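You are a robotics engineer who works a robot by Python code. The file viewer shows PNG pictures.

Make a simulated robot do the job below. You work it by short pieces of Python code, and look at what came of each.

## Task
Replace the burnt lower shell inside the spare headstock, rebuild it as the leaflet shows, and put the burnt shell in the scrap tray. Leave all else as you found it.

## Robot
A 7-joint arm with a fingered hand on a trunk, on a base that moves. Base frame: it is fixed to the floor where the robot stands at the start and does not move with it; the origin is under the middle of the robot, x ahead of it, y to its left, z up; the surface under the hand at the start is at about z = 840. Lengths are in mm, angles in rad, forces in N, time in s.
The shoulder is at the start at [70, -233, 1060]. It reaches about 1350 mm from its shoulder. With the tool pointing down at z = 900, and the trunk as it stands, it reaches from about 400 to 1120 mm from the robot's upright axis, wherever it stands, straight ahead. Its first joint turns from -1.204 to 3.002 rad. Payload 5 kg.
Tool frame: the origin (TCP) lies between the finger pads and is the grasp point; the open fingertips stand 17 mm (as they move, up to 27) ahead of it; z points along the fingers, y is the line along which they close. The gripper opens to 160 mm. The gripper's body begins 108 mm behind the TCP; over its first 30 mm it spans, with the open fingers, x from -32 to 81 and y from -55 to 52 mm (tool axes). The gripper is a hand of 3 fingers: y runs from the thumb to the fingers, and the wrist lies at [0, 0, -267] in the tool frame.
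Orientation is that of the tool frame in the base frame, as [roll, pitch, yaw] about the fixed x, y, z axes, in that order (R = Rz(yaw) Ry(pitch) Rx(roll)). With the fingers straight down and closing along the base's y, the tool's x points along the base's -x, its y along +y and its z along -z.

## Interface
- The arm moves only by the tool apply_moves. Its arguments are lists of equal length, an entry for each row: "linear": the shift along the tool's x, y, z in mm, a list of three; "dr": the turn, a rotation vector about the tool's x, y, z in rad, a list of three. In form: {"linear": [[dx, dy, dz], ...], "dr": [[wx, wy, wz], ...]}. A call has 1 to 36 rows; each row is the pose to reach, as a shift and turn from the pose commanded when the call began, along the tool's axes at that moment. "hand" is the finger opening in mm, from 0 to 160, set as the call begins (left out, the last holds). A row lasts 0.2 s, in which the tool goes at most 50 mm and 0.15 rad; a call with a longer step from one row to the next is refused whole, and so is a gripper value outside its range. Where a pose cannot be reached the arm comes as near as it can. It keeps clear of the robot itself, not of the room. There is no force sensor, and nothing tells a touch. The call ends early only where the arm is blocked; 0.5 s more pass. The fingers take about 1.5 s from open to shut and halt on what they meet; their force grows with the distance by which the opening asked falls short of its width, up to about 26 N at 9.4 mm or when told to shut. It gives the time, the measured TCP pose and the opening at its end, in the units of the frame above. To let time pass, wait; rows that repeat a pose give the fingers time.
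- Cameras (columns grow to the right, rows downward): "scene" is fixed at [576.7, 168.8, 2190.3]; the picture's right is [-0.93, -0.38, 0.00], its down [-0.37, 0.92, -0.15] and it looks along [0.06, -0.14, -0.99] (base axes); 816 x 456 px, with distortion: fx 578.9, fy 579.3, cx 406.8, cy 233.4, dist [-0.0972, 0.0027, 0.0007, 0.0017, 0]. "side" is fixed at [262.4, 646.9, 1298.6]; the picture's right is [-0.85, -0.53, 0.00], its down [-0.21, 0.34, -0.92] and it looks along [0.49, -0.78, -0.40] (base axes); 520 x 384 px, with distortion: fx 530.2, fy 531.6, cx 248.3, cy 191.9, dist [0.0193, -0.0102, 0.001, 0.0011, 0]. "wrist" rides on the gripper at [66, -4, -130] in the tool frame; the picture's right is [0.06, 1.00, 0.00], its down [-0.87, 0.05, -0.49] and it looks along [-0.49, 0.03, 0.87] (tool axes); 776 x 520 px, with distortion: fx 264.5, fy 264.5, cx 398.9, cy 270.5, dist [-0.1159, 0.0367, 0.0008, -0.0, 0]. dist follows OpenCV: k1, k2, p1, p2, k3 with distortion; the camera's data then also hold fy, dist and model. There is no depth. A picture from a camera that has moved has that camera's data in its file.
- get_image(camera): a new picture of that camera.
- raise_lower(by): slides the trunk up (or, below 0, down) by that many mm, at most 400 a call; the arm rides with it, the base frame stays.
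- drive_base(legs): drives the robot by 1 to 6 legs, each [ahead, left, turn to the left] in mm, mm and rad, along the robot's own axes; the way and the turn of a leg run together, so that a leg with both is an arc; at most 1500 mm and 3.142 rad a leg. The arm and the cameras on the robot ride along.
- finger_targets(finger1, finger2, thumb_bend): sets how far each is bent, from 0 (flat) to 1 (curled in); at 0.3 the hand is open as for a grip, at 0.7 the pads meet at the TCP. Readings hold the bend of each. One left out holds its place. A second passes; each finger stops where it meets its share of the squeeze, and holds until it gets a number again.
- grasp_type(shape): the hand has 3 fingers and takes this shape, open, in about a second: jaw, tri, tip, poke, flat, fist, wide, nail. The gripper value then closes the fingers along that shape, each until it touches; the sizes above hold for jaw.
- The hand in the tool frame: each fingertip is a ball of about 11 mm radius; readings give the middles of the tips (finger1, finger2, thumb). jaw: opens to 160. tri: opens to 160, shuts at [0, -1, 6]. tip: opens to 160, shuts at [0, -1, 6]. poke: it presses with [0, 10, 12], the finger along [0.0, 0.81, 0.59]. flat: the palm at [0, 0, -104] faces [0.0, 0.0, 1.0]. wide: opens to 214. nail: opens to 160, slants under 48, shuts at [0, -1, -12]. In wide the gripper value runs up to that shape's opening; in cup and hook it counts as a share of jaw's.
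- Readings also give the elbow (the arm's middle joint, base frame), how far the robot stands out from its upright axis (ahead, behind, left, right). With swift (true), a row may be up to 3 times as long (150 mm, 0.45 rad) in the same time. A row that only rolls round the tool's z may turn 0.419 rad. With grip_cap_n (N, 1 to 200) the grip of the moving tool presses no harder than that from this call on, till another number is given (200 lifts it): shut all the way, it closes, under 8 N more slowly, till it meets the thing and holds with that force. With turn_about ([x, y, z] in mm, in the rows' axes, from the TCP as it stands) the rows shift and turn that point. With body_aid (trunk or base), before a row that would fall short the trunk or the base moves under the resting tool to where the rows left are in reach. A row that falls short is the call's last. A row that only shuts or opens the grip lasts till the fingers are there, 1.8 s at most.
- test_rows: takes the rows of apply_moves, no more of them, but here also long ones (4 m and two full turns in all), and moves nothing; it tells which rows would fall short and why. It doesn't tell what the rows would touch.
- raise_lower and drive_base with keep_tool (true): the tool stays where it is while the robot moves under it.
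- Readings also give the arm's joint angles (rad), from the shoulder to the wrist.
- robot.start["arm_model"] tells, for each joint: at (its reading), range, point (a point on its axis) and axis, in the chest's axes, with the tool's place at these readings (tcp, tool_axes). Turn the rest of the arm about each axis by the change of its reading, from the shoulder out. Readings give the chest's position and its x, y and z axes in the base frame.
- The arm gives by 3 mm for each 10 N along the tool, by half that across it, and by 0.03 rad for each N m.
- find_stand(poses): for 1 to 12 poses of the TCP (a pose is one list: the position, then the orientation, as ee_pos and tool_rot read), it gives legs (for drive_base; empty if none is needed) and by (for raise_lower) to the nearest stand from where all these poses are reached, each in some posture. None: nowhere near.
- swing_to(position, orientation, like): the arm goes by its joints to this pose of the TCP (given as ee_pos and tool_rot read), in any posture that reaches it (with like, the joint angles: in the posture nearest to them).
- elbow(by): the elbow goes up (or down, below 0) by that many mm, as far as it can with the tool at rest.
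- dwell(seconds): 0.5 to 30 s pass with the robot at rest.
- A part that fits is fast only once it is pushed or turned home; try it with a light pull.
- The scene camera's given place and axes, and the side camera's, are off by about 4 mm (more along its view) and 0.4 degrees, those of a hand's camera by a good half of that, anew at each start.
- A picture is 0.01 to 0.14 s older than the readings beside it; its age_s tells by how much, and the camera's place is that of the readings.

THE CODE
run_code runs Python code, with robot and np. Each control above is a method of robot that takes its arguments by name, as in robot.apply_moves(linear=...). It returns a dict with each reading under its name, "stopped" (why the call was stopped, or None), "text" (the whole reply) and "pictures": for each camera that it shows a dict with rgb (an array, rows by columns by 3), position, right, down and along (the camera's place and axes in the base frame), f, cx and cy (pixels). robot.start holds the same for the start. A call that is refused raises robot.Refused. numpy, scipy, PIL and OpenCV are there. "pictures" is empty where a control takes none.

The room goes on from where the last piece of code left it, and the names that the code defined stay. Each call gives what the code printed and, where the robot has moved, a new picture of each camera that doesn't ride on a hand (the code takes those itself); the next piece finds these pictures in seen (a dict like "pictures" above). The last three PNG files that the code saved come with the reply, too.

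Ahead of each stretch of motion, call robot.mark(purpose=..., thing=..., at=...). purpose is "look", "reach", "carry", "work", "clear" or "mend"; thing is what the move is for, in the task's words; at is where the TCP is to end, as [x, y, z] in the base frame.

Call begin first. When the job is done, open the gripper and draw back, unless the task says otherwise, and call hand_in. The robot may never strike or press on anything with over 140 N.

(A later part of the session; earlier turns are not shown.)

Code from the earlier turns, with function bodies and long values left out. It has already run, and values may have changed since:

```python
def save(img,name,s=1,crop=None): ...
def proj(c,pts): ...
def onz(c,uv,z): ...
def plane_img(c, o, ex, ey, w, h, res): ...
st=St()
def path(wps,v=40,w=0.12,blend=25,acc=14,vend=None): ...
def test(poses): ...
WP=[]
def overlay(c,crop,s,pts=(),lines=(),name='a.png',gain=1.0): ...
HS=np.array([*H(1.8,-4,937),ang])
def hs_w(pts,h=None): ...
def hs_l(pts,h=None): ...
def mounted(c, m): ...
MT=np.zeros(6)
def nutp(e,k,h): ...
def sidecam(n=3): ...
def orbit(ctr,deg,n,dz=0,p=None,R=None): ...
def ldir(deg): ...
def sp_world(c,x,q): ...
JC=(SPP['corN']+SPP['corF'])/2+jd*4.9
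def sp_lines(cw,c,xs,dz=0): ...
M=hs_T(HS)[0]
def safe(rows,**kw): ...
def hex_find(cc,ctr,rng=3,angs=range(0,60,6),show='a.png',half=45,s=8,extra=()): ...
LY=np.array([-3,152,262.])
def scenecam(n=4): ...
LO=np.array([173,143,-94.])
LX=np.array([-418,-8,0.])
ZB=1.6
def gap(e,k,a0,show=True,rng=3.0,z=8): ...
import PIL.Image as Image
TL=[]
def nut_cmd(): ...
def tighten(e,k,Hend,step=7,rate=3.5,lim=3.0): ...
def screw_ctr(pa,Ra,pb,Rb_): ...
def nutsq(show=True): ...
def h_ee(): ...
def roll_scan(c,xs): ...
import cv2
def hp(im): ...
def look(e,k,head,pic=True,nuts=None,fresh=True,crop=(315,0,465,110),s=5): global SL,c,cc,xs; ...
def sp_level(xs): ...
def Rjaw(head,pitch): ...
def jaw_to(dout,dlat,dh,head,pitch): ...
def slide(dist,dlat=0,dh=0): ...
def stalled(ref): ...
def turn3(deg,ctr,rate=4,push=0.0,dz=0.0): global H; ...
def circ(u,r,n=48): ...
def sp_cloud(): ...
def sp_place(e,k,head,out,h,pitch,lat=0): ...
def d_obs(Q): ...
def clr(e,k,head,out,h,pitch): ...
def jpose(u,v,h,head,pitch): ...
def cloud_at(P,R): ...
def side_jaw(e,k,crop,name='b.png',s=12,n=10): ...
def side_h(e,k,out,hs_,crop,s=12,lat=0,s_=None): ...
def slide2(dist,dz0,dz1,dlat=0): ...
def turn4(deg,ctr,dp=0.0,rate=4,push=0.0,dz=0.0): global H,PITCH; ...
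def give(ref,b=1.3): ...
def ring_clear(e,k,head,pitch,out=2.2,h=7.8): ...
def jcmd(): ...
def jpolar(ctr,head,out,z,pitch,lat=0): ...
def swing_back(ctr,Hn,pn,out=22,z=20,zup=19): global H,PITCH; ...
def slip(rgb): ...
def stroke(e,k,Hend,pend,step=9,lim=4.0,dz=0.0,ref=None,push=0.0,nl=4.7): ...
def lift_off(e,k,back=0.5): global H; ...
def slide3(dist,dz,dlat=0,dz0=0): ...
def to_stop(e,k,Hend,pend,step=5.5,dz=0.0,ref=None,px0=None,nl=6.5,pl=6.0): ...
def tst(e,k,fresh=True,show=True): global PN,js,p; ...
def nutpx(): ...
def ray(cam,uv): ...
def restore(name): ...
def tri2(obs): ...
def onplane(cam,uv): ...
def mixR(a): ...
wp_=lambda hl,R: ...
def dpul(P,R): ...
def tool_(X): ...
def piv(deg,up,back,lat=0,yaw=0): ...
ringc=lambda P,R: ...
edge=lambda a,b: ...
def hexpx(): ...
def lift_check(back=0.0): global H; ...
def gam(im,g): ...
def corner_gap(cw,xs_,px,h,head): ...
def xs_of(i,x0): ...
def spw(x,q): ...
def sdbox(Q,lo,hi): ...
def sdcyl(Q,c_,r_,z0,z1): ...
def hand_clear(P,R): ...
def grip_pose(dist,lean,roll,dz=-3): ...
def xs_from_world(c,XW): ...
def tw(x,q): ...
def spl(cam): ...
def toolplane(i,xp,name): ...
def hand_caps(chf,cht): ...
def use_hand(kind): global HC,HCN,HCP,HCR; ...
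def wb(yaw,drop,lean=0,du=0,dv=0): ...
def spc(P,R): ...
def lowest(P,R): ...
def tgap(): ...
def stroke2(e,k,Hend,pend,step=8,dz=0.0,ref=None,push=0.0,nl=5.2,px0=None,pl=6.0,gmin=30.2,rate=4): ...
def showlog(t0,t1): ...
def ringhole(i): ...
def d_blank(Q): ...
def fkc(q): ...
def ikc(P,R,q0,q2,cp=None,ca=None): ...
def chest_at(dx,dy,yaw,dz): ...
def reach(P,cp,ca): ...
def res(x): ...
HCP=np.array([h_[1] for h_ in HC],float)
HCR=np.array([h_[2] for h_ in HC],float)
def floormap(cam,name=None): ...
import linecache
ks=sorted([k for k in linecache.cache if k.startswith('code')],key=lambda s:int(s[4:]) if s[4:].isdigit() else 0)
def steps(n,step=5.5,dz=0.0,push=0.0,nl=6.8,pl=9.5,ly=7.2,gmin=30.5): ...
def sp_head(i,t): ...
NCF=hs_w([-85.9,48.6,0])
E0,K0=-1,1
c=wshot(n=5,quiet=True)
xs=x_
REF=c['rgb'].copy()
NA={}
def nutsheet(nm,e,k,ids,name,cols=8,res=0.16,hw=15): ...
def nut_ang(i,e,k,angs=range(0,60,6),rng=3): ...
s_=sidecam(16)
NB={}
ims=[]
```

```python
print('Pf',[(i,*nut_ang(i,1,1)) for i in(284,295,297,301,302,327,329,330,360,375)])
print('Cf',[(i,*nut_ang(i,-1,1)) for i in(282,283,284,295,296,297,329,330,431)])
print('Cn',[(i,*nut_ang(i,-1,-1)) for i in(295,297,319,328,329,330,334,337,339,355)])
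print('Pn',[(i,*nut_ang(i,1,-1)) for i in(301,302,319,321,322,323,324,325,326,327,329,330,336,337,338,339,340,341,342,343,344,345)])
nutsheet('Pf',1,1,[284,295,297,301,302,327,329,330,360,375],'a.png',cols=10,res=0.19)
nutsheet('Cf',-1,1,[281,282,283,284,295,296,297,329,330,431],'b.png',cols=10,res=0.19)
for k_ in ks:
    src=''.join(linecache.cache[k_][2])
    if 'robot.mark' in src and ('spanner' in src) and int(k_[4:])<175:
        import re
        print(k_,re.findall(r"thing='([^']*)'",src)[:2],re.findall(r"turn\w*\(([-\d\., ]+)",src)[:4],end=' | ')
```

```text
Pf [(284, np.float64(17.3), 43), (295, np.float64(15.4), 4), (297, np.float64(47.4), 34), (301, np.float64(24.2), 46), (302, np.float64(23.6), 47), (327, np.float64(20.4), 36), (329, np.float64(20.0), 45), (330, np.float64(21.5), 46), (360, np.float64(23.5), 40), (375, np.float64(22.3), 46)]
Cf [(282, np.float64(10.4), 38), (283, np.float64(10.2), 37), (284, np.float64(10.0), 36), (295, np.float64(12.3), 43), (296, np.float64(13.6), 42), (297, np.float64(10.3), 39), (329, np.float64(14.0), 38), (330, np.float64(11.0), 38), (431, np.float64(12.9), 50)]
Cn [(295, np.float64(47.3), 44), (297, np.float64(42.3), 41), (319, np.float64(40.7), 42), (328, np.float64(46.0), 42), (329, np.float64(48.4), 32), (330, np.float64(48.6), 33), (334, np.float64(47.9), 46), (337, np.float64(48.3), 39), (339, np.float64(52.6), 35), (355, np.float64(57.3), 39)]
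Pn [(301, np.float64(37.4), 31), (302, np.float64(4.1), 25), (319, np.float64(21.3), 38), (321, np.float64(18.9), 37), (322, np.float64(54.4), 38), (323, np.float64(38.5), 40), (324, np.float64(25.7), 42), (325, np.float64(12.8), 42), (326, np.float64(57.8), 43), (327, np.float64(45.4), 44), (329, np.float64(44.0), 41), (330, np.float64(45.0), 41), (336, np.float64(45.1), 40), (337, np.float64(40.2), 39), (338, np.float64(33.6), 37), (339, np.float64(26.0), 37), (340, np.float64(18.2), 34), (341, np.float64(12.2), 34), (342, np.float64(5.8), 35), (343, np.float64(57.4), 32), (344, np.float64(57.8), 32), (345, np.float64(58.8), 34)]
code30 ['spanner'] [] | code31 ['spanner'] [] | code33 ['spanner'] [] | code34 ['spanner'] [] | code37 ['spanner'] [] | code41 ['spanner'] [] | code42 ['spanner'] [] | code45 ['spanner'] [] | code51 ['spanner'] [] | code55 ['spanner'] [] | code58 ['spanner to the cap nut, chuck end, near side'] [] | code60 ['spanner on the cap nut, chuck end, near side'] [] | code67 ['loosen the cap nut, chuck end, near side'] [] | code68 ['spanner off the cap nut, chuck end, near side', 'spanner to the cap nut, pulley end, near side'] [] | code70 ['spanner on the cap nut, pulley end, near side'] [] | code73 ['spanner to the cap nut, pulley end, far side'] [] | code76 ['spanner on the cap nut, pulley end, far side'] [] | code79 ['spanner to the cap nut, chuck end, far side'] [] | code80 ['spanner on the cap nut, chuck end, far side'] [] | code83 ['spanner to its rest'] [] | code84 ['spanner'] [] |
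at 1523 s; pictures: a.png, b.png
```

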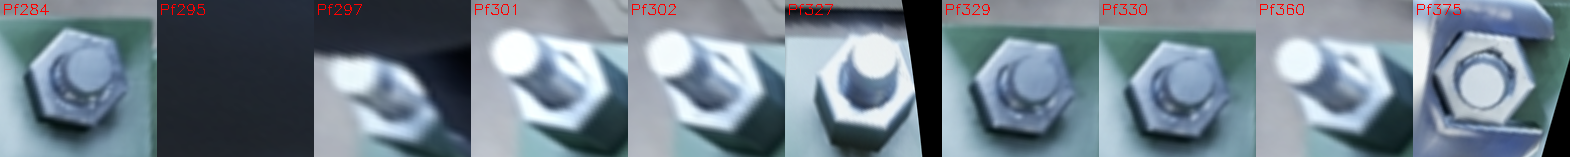

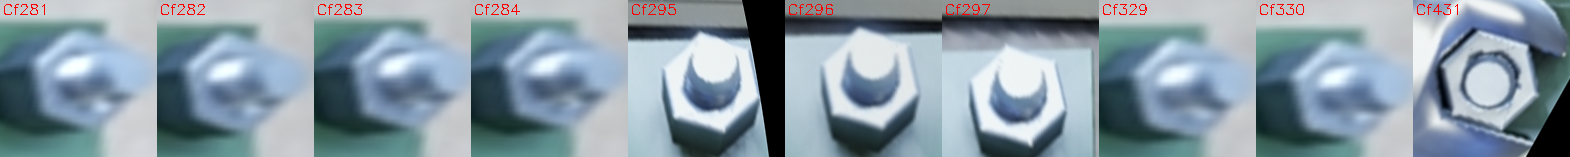

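```python
nutsheet('Cn',-1,-1,[295,328,330,334,337,338,339,353,354,355],'a.png',cols=5,res=0.1)
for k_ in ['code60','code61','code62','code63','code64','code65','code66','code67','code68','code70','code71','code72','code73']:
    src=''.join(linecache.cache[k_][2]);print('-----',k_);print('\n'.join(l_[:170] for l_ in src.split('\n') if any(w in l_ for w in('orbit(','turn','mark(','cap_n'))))
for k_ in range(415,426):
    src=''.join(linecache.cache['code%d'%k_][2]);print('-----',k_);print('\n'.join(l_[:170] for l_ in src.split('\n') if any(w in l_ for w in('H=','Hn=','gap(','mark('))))
```

```text
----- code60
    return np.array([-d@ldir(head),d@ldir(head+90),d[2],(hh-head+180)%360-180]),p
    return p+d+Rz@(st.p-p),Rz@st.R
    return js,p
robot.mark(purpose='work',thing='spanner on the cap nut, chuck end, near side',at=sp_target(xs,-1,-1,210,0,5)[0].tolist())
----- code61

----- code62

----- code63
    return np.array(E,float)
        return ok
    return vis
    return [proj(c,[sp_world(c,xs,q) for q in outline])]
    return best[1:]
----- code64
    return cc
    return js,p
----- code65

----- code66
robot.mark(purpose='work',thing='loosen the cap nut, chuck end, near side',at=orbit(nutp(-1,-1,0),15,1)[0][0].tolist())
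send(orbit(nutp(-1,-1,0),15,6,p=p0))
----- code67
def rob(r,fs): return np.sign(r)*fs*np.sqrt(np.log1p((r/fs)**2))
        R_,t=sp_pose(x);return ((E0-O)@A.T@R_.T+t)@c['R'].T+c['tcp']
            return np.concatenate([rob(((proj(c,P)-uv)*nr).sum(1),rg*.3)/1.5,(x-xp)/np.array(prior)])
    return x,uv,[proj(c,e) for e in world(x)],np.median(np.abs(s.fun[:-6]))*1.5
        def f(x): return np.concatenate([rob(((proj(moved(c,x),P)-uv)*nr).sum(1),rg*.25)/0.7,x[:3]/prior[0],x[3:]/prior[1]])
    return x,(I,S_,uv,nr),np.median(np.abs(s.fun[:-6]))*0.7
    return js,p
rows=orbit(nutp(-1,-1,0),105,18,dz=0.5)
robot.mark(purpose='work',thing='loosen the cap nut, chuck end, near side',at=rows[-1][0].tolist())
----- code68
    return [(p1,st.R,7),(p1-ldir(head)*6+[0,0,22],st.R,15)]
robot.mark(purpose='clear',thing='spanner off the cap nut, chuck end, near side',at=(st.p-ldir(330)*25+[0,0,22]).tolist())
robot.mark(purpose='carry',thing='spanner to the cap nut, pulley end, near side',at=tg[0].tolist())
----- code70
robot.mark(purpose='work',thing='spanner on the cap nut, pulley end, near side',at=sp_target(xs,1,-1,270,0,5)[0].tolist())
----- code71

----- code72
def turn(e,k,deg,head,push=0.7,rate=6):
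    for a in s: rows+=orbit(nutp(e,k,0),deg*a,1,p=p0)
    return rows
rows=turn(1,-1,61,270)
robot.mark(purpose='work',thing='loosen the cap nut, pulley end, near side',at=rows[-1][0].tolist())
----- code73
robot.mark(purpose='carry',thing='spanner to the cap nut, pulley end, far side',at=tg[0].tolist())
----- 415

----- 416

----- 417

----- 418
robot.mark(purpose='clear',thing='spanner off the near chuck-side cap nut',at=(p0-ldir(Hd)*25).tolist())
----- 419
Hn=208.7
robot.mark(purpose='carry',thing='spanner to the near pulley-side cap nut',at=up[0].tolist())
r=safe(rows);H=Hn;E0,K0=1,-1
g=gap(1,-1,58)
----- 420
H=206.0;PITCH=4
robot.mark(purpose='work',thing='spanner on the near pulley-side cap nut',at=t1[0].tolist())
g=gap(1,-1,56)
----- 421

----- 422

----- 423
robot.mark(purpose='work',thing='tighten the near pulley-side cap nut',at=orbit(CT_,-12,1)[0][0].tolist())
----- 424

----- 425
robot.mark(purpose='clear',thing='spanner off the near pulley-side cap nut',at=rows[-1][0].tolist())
at 1523 s; pictures: a.png
```

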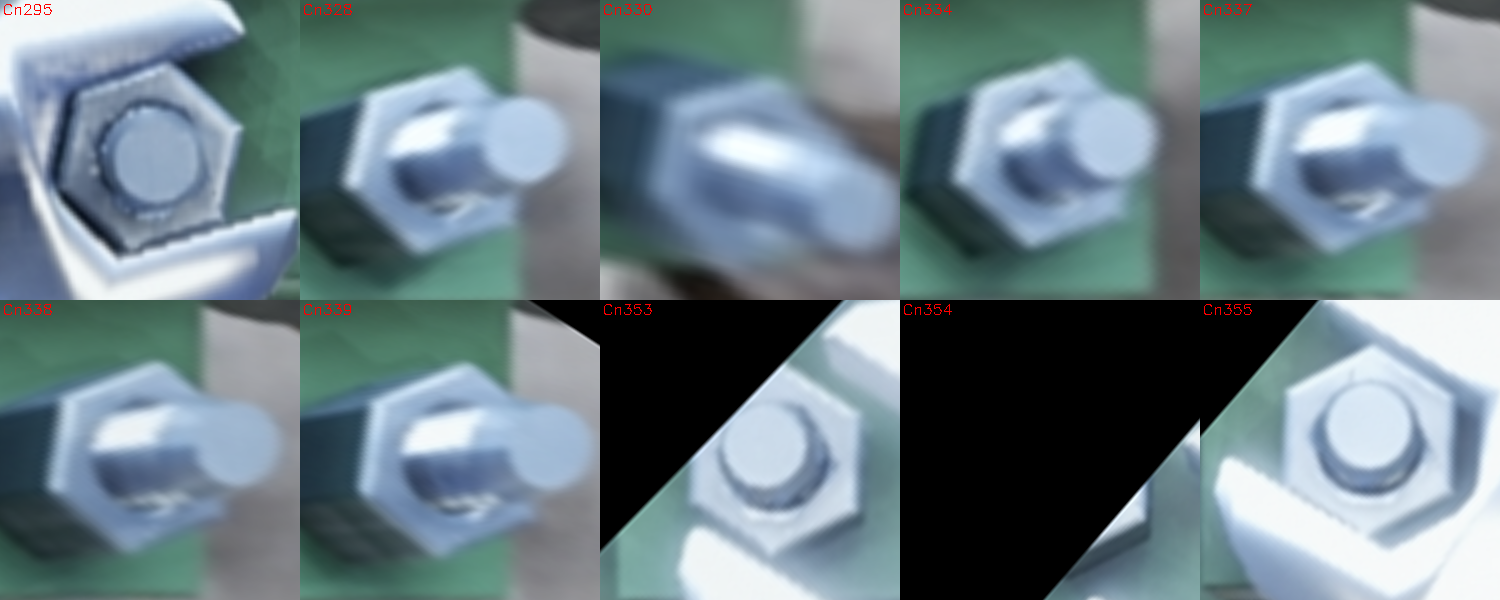

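```python
use_hand('nail')
for Hh,out,h,pt in((54.2,24,7.2,9),(54.2,21,7.2,9),(54.2,3,7.2,9),(54.2,3,7.2,7),(54.2,22,7.2,7),(40,3,7.2,9),(25,3,7.2,9),(10,3,7.6,9),(0,3,8,9),(-8,3,8,9),(-12,3,8,9),(60,22,7.2,9),(60,22,9,11)):
    S_,P,R=sp_place(-1,1,Hh,out,h,pt);Q=np.vstack(list(S_.values()));d_=d_obs(Q);hc=hand_clear(P,R);km=min(hc,key=lambda k:hc[k][0])
    Qh=hs_l(P+HCP@R.T)
    print(Hh,out,h,pt,'leaf %.1f hump %.1f flat %.1f oil %.1f blank %.1f hand-blank %.1f'%(d_['leaf'],d_['hump'],d_['flat'],d_['oil'],d_blank(Q).min(),(d_blank(Qh)-HCR).min()),km,hc[km])
print(test([jpolar(NCF,h_,3,3.5,9) for h_ in(54,40,25,10,0,-8,-12)]))
CP=np.array(st.last['chest position']);CA=np.array(st.last['chest axes']).T
q=np.array(st.last['joint angles']);print(q)
for h_ in(54,25,0,-8,-12):
    P,R=jpolar(NCF,h_,3,3.5,9);q,e_,el=ikc(P,R,q,q[2]);print(h_,np.round(q,2),round(e_,2))
```

```text
54.2 24 7.2 9 leaf 6.2 hump 16.7 flat 1.6 oil 40.6 blank 21.4 hand-blank 54.3 leaf (32.0, np.str_('f2'))
54.2 21 7.2 9 leaf 8.4 hump 14.7 flat 1.6 oil 37.8 blank 19.1 hand-blank 52.5 leaf (34.1, np.str_('f2'))
54.2 3 7.2 9 leaf 21.2 hump 2.7 flat 1.6 oil 21.6 blank 11.0 hand-blank 41.9 leaf (46.9, np.str_('f2'))
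54.2 3 7.2 7 leaf 17.3 hump 2.8 flat 2.1 oil 21.7 blank 11.1 hand-blank 40.9 leaf (43.7, np.str_('f2'))
54.2 22 7.2 7 leaf 3.8 hump 15.4 flat 2.1 oil 38.8 blank 19.9 hand-blank 52.4 leaf (30.2, np.str_('f2'))
40 3 7.2 9 leaf 54.5 hump 1.8 flat 1.6 oil 20.3 blank 10.5 hand-blank 23.1 spin (29.6, np.str_('th'))
25 3 7.2 9 leaf 96.1 hump 1.2 flat 1.6 oil 19.4 blank 10.2 hand-blank 9.1 spin (15.6, np.str_('th'))
10 3 7.6 9 leaf 107.6 hump 1.0 flat 2.0 oil 18.6 blank 9.0 hand-blank 6.0 spin (12.5, np.str_('th'))
0 3 8 9 leaf 108.2 hump 0.8 flat 2.4 oil 18.0 blank 6.8 hand-blank 5.3 spin (11.8, np.str_('th'))
-8 3 8 9 leaf 108.2 hump 0.3 flat 2.4 oil 17.2 blank 2.3 hand-blank 6.9 spin (13.4, np.str_('th'))
-12 3 8 9 leaf 108.3 hump 0.1 flat 2.4 oil 16.7 blank 0.7 hand-blank 8.5 spin (15.0, np.str_('th'))
60 22 7.2 9 leaf -1.5 hump 16.6 flat 1.6 oil 40.0 blank 21.4 hand-blank 62.3 leaf (28.0, np.str_('f2'))
60 22 9 11 leaf 0.1 hump 17.5 flat 3.0 oil 39.9 blank 22.0 hand-blank 63.9 leaf (32.2, np.str_('f2'))
every row is in reach
fingertips at the last pose, as now bent (base frame): [[592.0, -80.0, 968.0], [572.0, -102.0, 971.0], [557.0, -70.0, 967.0]]
[ 1.96  1.21 -2.14  1.71 -1.2  -0.05  1.64]
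54 [ 1.91  1.2  -2.14  1.7  -1.15 -0.07  1.59] 0.0
25 [ 1.93  1.23 -2.14  1.78 -1.26 -0.16  2.15] 0.0
0 [ 1.93  1.22 -2.14  1.85 -1.38 -0.17  2.66] 0.0
-8 [ 1.93  1.21 -2.14  1.87 -1.41 -0.16  2.83] 0.0
-12 [ 1.93  1.21 -2.14  1.88 -1.42 -0.15  2.91] 0.0
at 1523 s; pictures: scene, side
```

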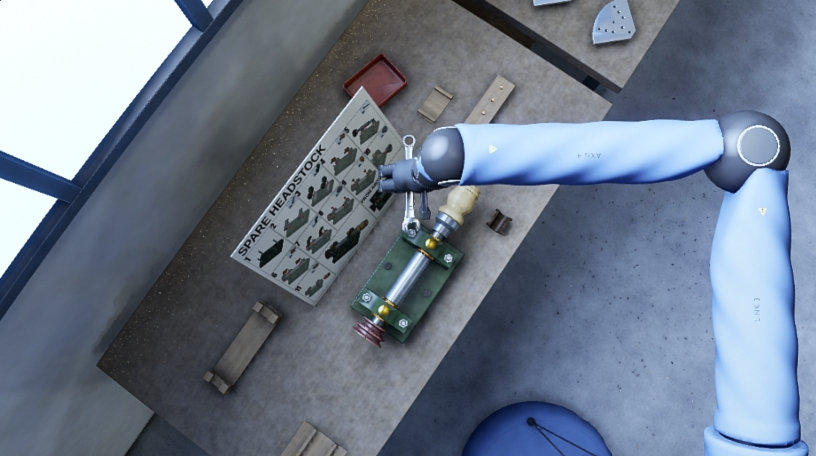

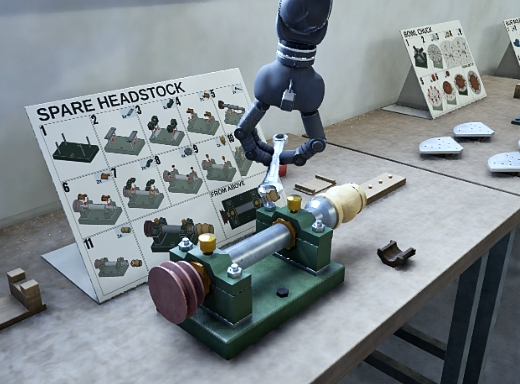

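```python
print(LO,LX,LY)
def leafpts():
    a=np.array([173,143,-94.]);b=np.array([-245,135,-94.]);n=np.array([-8/418,1,0]);n/=np.linalg.norm(n);upv=n*0.58*262+[0,0,262]
    C4=[a,b,b+upv,a+upv,a];return [np.array([hs_w(p_) for p_ in np.linspace(C4[i],C4[i+1],30)]) for i in range(4)]
sc=scenecam(6);overlay(sc,(220,70,470,320),4,lines=[proj(sc,e_) for e_ in leafpts()],name='a.png')
cm=mounted(WP[-1],MT)
def vis(cm,e_):
    d=e_-cm['position'];ok=(d@cm['along'])/np.linalg.norm(d,axis=1)>0.45;return e_[ok]
overlay(cm,(300,0,776,520),2,lines=[proj(cm,vis(cm,e_)) for e_ in leafpts() if len(vis(cm,e_))>1],name='b.png')
```

```text
[173. 143. -94.] [-418.   -8.    0.] [ -3. 152. 262.]
at 1523 s; pictures: a.png, b.png
```

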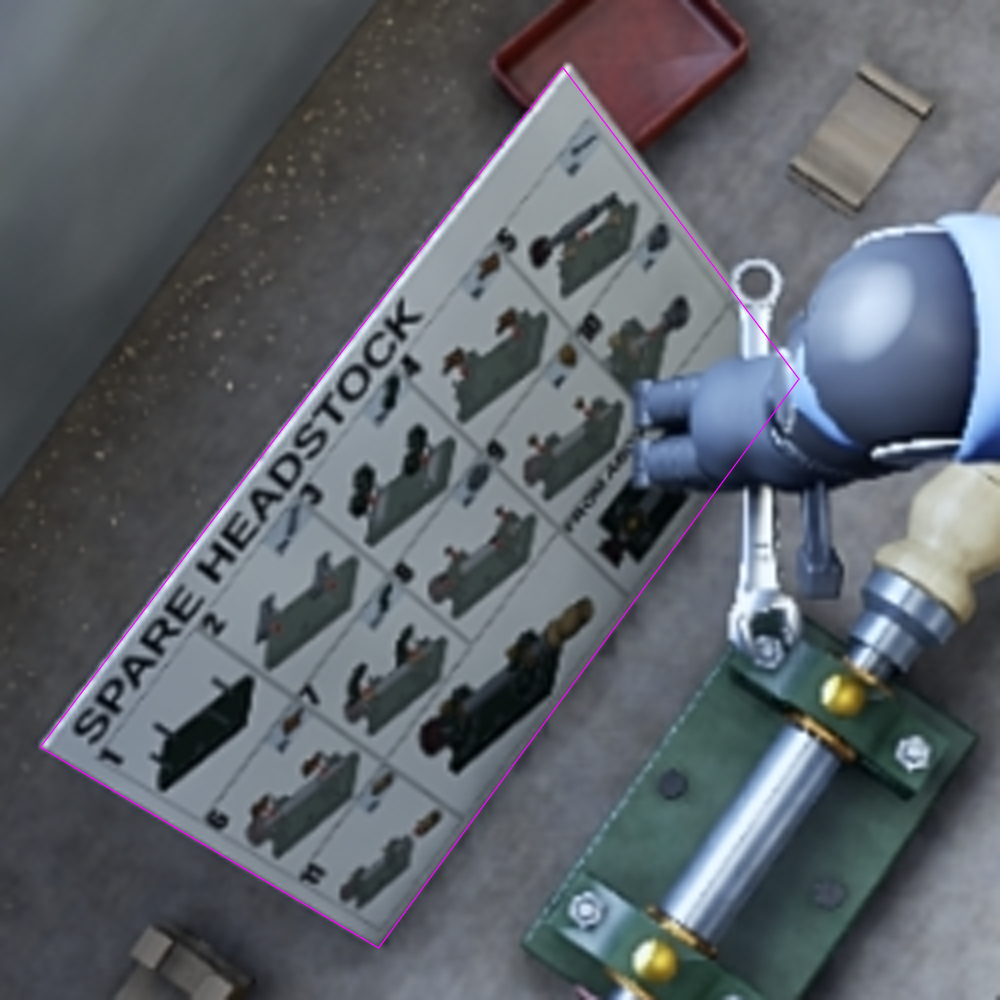

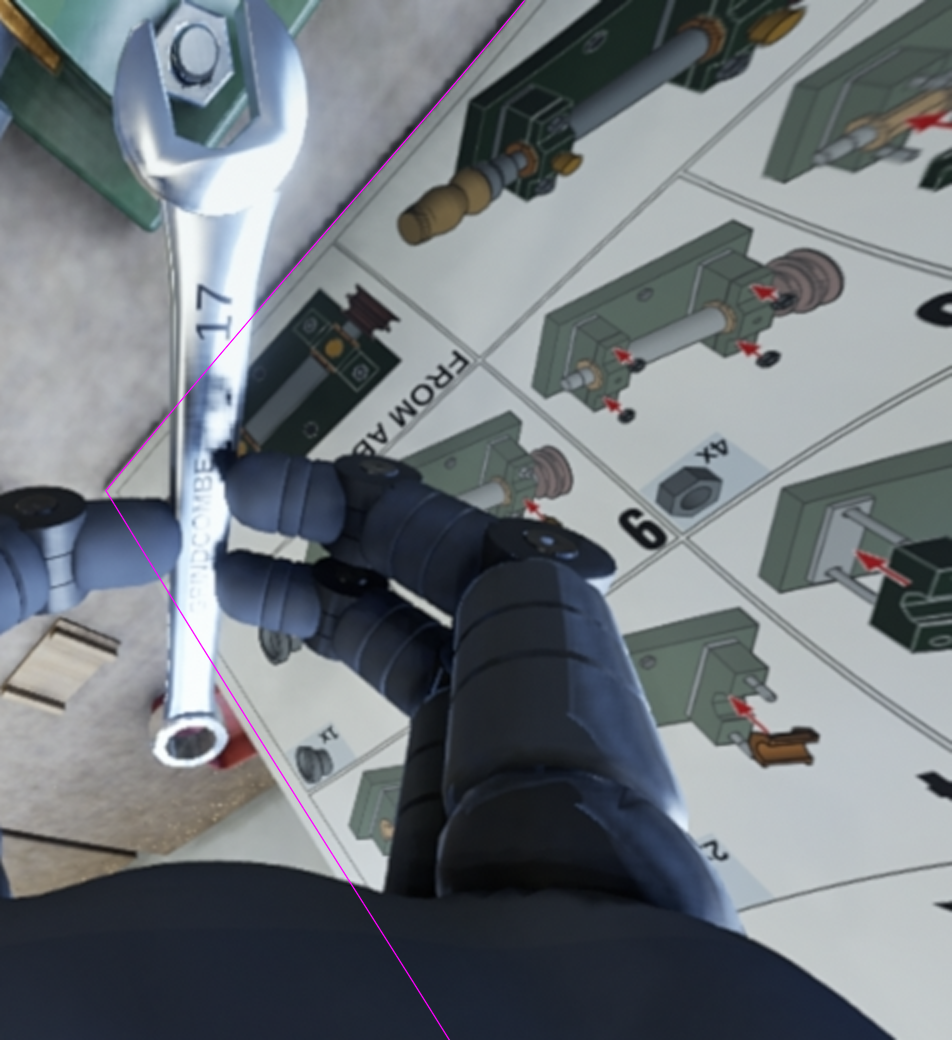

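```python
NCF=hs_w([-85.9,48.6,0])-1.5*ldir(51)-0.9*ldir(141)
Hn=54.2
t1=jpolar(NCF,Hn,22,5.4,9)
rows=path([(*jpolar(NCF,Hn,21.5,20,9),8),(t1[0]+[0,0,5],t1[1],6),(t1[0],t1[1],4)],v=8,w=0.04,acc=4,blend=4)
print([round(d_obs(cloud_at(*x)+[0,0,2.3])['leaf']) for x in rows])
robot.mark(purpose='work',thing='spanner on the far chuck-side cap nut',at=t1[0].tolist())
r=safe(rows,quiet=True);H=Hn;PITCH=9
js,p=look(-1,1,H,nuts=(),crop=(300,0,490,120),s=6)
print('ee z',st.last['ee_pos'][2]-HS[2],h_ee(),st.last['fingertips'],hs_l(jcmd()))
side_h(-1,1,22,(6.5,8.5),(240,180,310,230),s=12)
save(c['rgb'],'c.png',1.5)
```

```text
[26, 19, 13, 9, 7, 6]
spanner in hand [97.53 -3.5   1.45] [ 9.5  -0.01 -1.35] 0.37 286 slip px [(np.float64(-0.2), np.float64(-0.0), 0.93), (np.float64(-0.1), np.float64(-0.0), 0.89)]
  fit: tcp shift [1.   0.23 0.09] rot [ 0.74 -0.34  0.05] n 26 md 0.11
jaw: out, lateral, height, angle [22.98 -1.03  8.69 -0.11]
ee z 23.55407680614826 7.92057485420762 [[15.8, 16.0, -10.9], [-15.4, 15.6, -10.0], [-0.1, -15.4, -13.0]] [-99.09  68.18   5.4 ]
at 1525 s; pictures: scene, side, t.png, b.png, c.png
```

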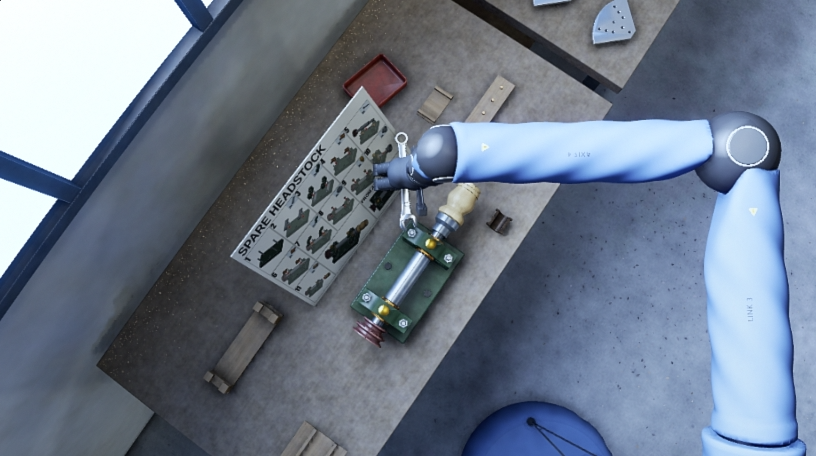

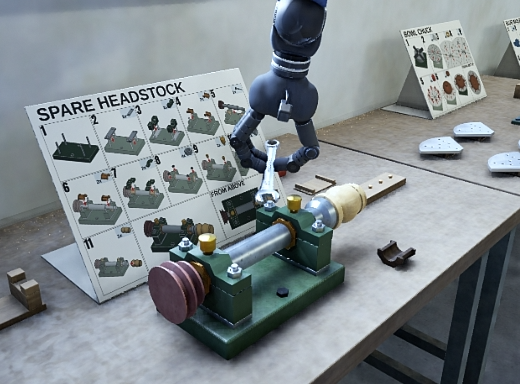

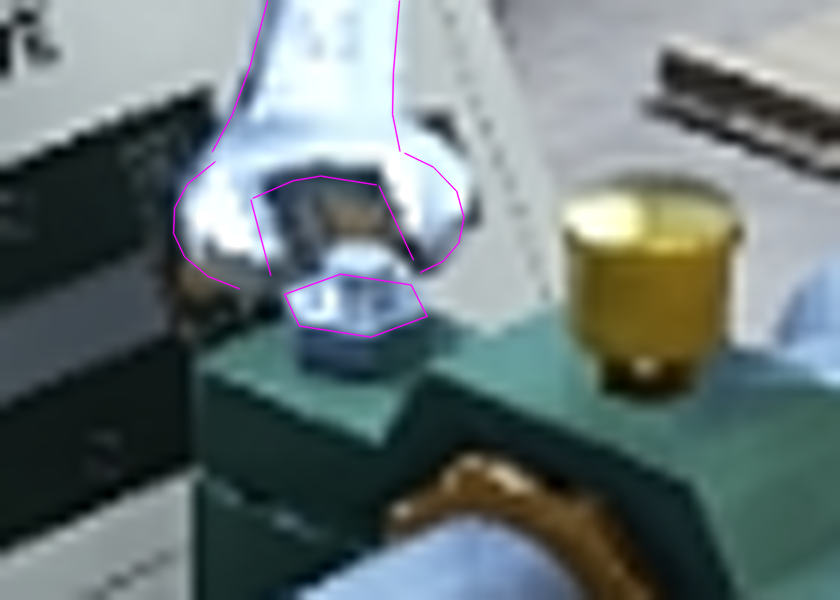

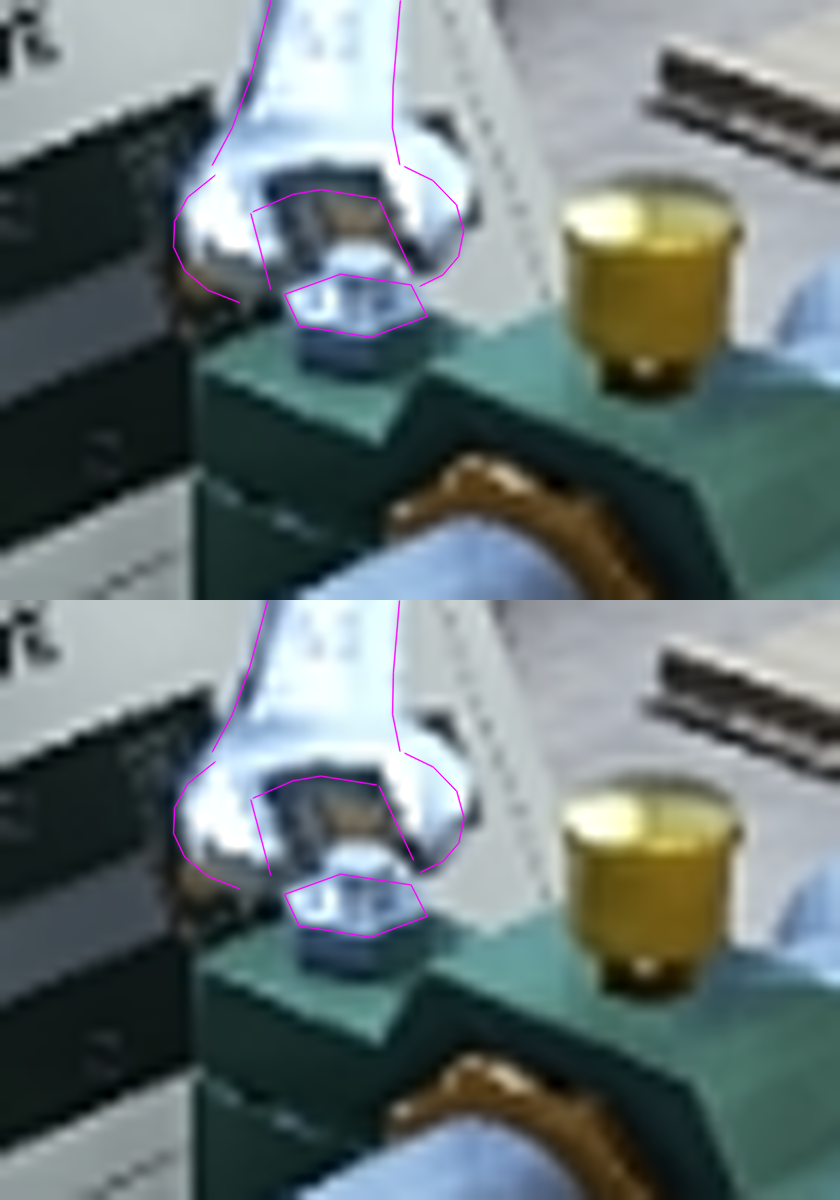

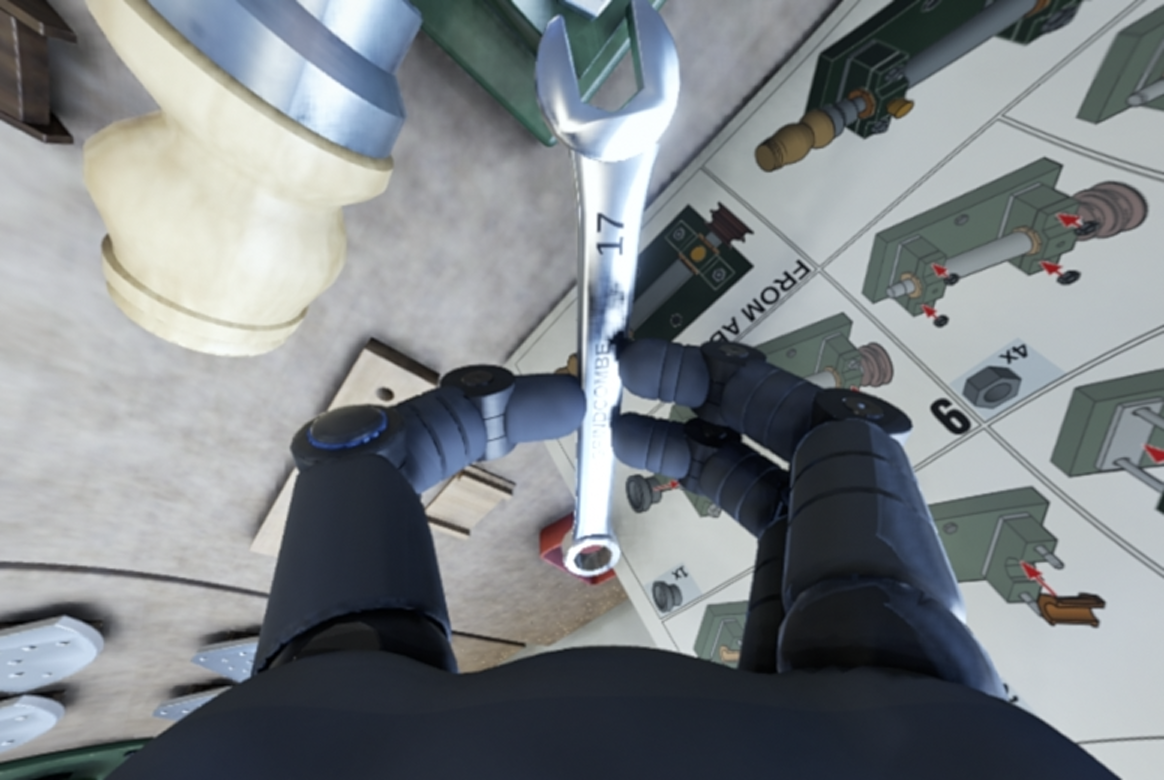

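```python
g=gap(-1,1,24)
pj=sp_world(c,xs,JC)
overlay(c,(365,0,435,50),14,lines=sp_lines(c,c,xs)[:2],name='b.png',gain=0.9)
for px in((394.6,13.0),):
    v_=onz(c,px,HS[2]+7.6+ (pj[2]-HS[2]+ZB-8.9));d=pj-v_;print(-d@ldir(H)+9.8,d@ldir(H+90))
print(ZB,pj[2]-HS[2]+ZB)
```

```text
nut flats 25.0 (score 13, off [-1.   0.2]) -> jaw heading wanted 55.0; out, lat, h, angle [22.68 -0.41  8.55 -0.91] ee z 23.6
22.483084459280768 -1.7699896189500106
1.6 8.546322588467865
at 1525 s; pictures: a.png, b.png
```

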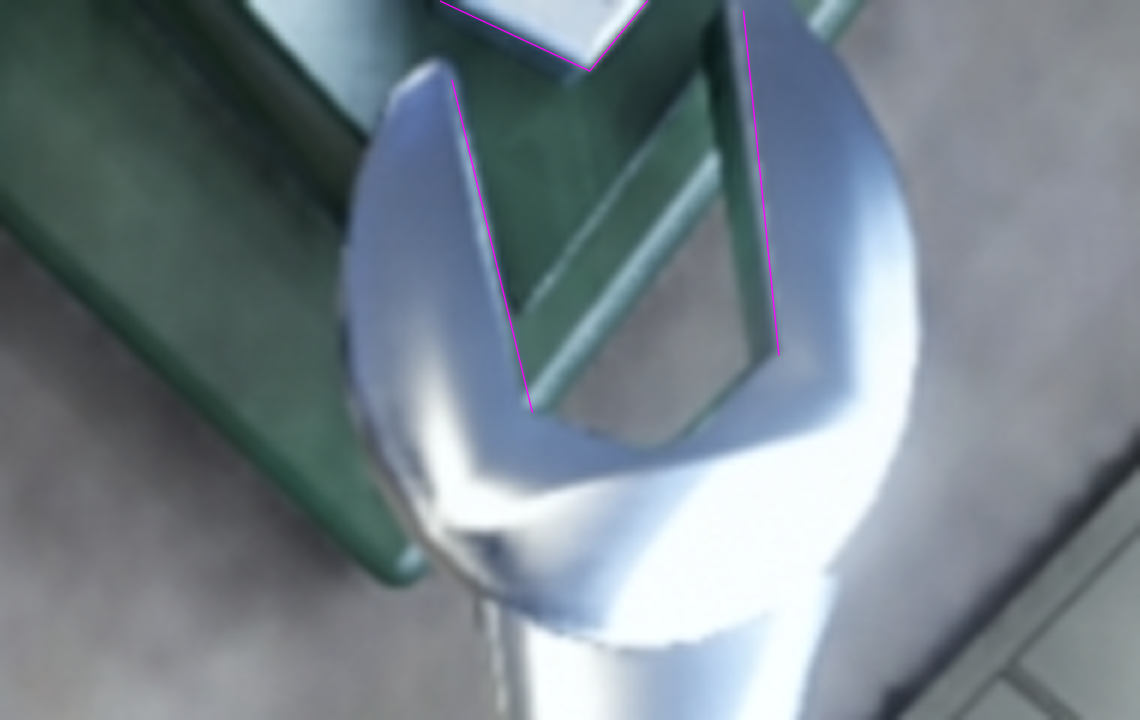

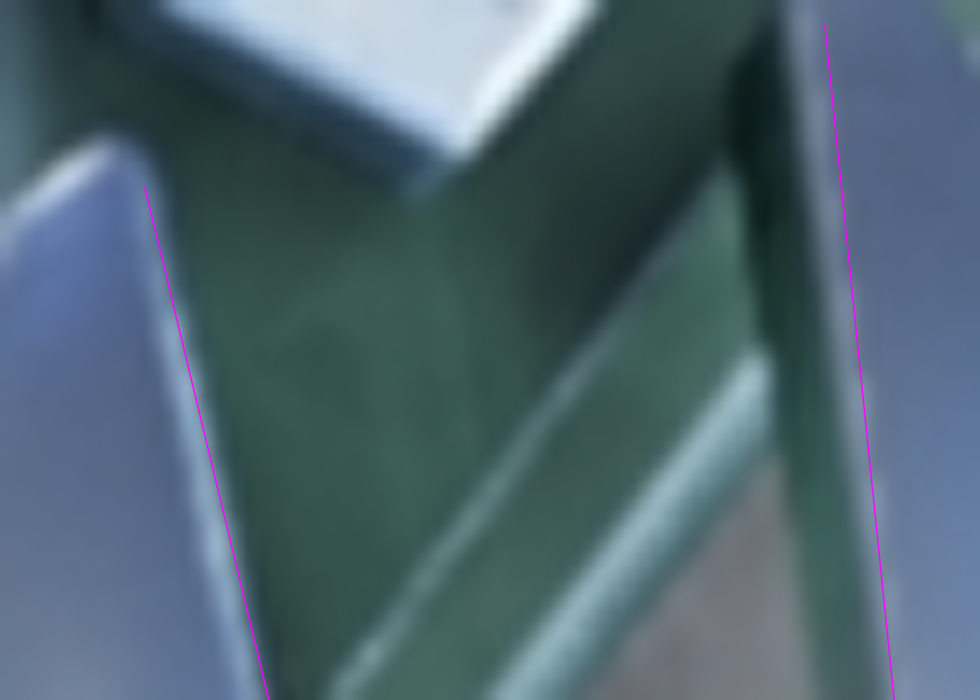

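```python
slide(18.7,0.55,-1.1)
o_,l_=tst(-1,1);print(hs_l(jcmd()),hs_l(nut_cmd()),hs_l(PN),tgap())
save(np.concatenate([WP[i]['rgb'][0:400,340:470] for i in (-2,-1)],1),'c.png',2.4)
side_h(-1,1,o_,(6.5,8.5),(240,180,310,230),s=12)
print(tst(-1,1,fresh=False))
```

```text
cmd 54.2 nut 55.4 (flats 25.4, score 46) out 3.8 lat -0.6 | lag [ 1.3  0.1 -1.9] yaw -0.19 tips y [16.0, 15.7, -15.4] | slip [[-0.2, -0.1], [-0.1, -0.1]] h_ee 6.2 px [402.  40.]
[-88.85  52.6    4.24] [-88.7   49.54   6.81] [-85.88  48.39   8.  ] 31.25
  cmd 54.2 nut 55.4 (flats 25.4, score 46) out 3.8 lat -0.6 | lag [ 1.3  0.1 -1.9] yaw -0.19 tips y [16.0, 15.7, -15.4] | slip [[-0.2, -0.1], [-0.1, -0.1]] h_ee 6.2 px [402.  40.]
(np.float64(3.7675087958125175), np.float64(-0.5704658793778793))
at 1529 s; pictures: scene, side, t.png, b.png, a.png
```

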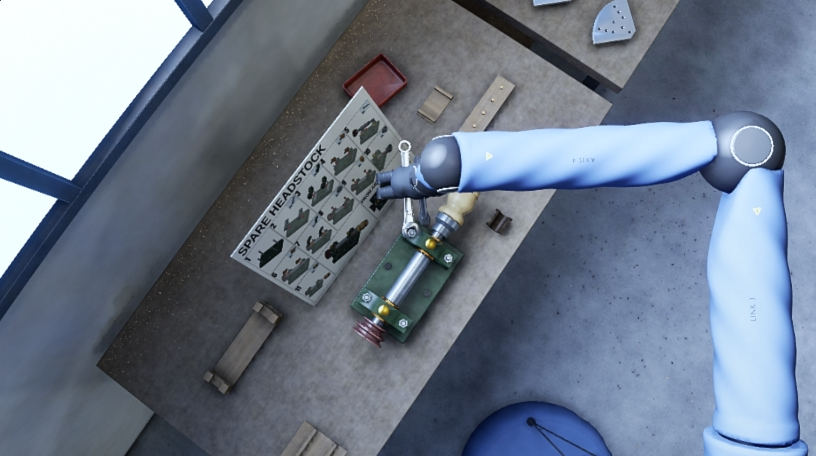

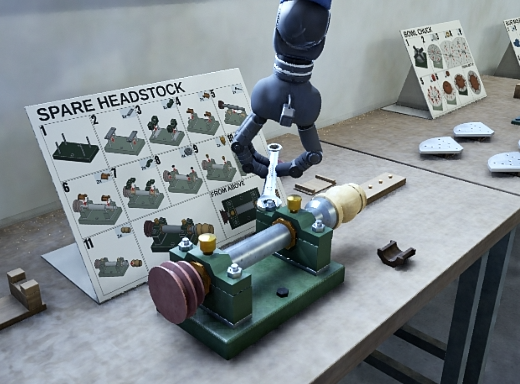

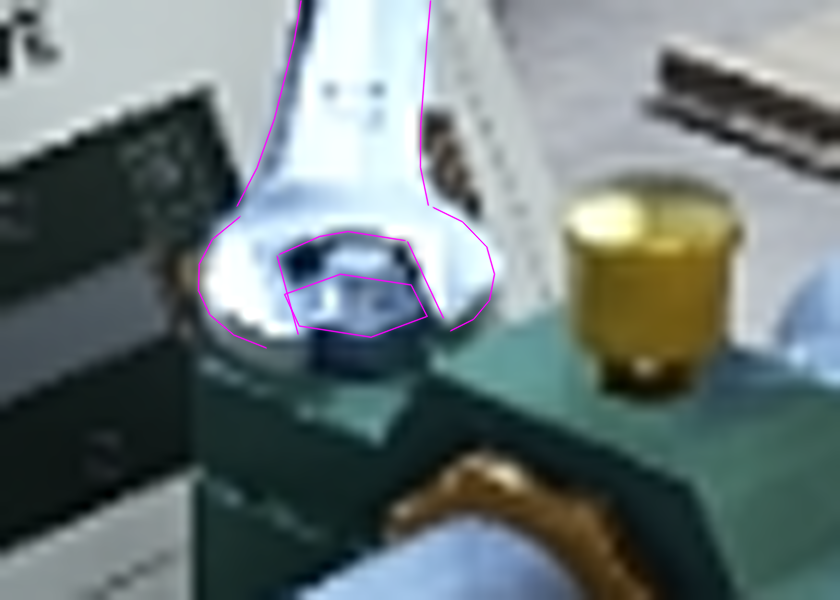

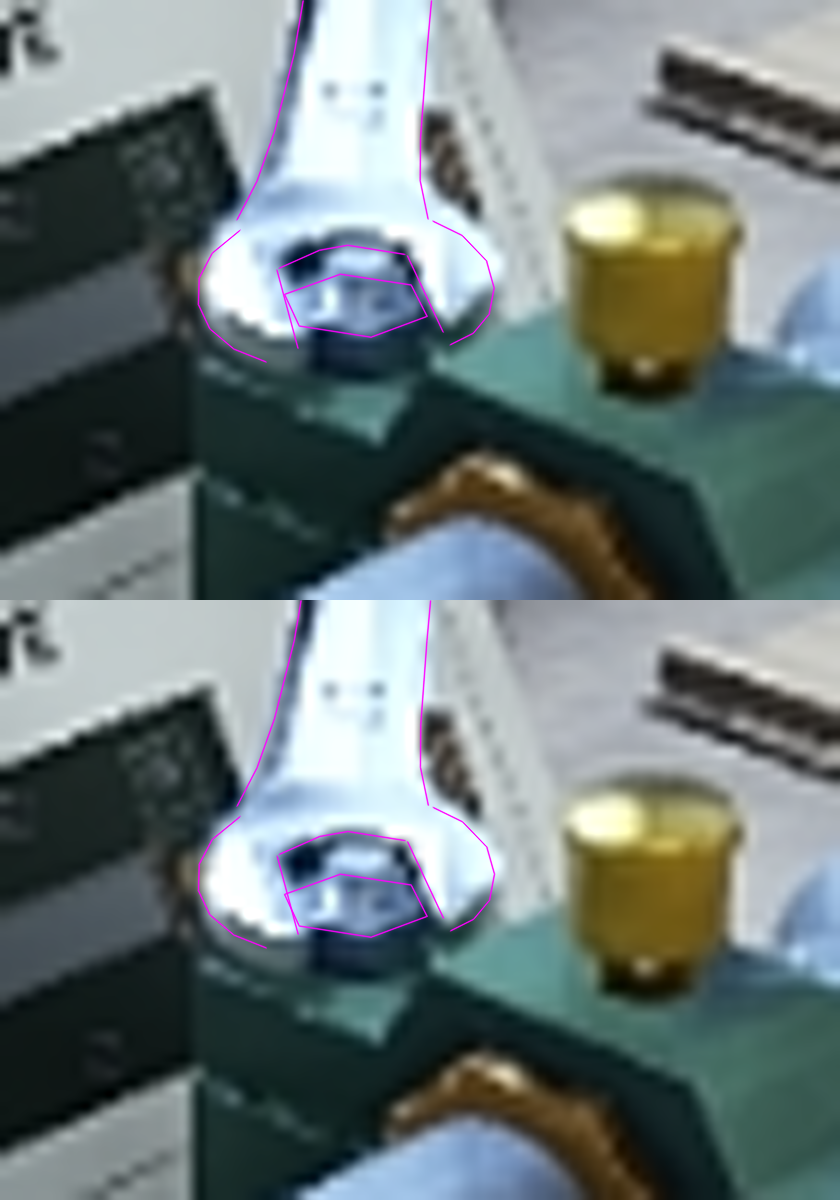

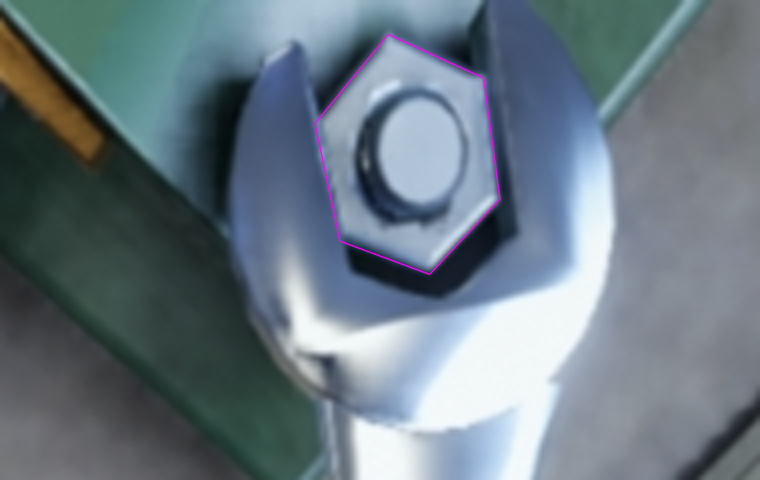

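```python
print(js)
CT_=hs_w([-86.5,49.3,0]);ref=TL[-1];px0=nutpx()[0]
def ringpx(i):
    "shift of the ring against the reference picture"
    a=REF[345:400,365:425].astype(np.float32).mean(2);b=WP[i]['rgb'][335:410,355:435].astype(np.float32).mean(2)
    ga=cv2.Laplacian(cv2.GaussianBlur(a,(0,0),1),-1);gb=cv2.Laplacian(cv2.GaussianBlur(b,(0,0),1),-1)
    m=cv2.matchTemplate(gb,ga[10:44,8:52],cv2.TM_CCOEFF_NORMED);y,x=np.unravel_index(m.argmax(),m.shape);return x-18,y-20,round(float(m.max()),2)
def steps(n,step=5.5,dz=0.0,push=0.0,nl=6.8,pl=9.5,ly=7.2,gmin=30.3):
    for i in range(n):
        turn4(-step,CT_,dz=dz,push=push,rate=3.5);o_,l_=tst(E0,K0);t=TL[-1];dx=px0-nutpx()[0]
        print('     give %.1f nut-H %.1f shift %.1f gap %.1f h %.1f'%(give(ref),t['nut']-t['H'],dx,tgap(),js[2]),ringpx(len(WP)-1))
        if t['nut']-t['H']>nl or dx>pl or t['err'][1]>ly or tgap()<gmin or st.last['stopped'] or o_>6: return False
    return True
robot.mark(purpose='work',thing='tighten the far chuck-side cap nut',at=orbit(CT_,-58,1)[0][0].tolist())
print(steps(2,step=9,dz=-0.3,nl=5,pl=6,ly=5))
save(np.concatenate([WP[i]['rgb'][0:400,340:470] for i in (-3,-2,-1)],1),'c.png',2.4)
side_h(-1,1,4,(6.5,8.5),(240,180,310,230),s=10)
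tst(-1,1,fresh=False);TL.pop()
```

```text
[ 3.48 -1.09  7.04 -0.14]
  cmd 45.2 nut 48.8 (flats 18.8, score 43) out 3.7 lat -0.8 | lag [ 0.8  0.5 -3.1] yaw -0.17 tips y [16.0, 14.8, -15.4] | slip [[-0.1, -0.2], [-0.2, -0.2]] h_ee 6.9 px [402.3  40.1]
     give -1.2 nut-H 3.6 shift -0.3 gap 30.8 h 8.2 (np.int64(-1), np.int64(1), 0.89)
  cmd 36.2 nut 38.6 (flats 8.6, score 45) out 3.8 lat -0.4 | lag [-0.   0.6 -2.8] yaw -0.05 tips y [16.0, 14.8, -17.1] | slip [[-0.3, -0.2], [-0.7, -0.4]] h_ee 6.7 px [403.   39.7]
     give -1.2 nut-H 2.4 shift -1.0 gap 32.5 h 7.7 (np.int64(-2), np.int64(1), 0.79)
True
  cmd 36.2 nut 38.6 (flats 8.6, score 45) out 3.8 lat -0.4 | lag [-0.   0.6 -2.8] yaw -0.05 tips y [16.0, 14.8, -17.1] | slip [[-0.3, -0.2], [-0.7, -0.4]] h_ee 6.7 px [403.   39.7]
at 1536 s; pictures: scene, side, t.png, b.png, a.png
```

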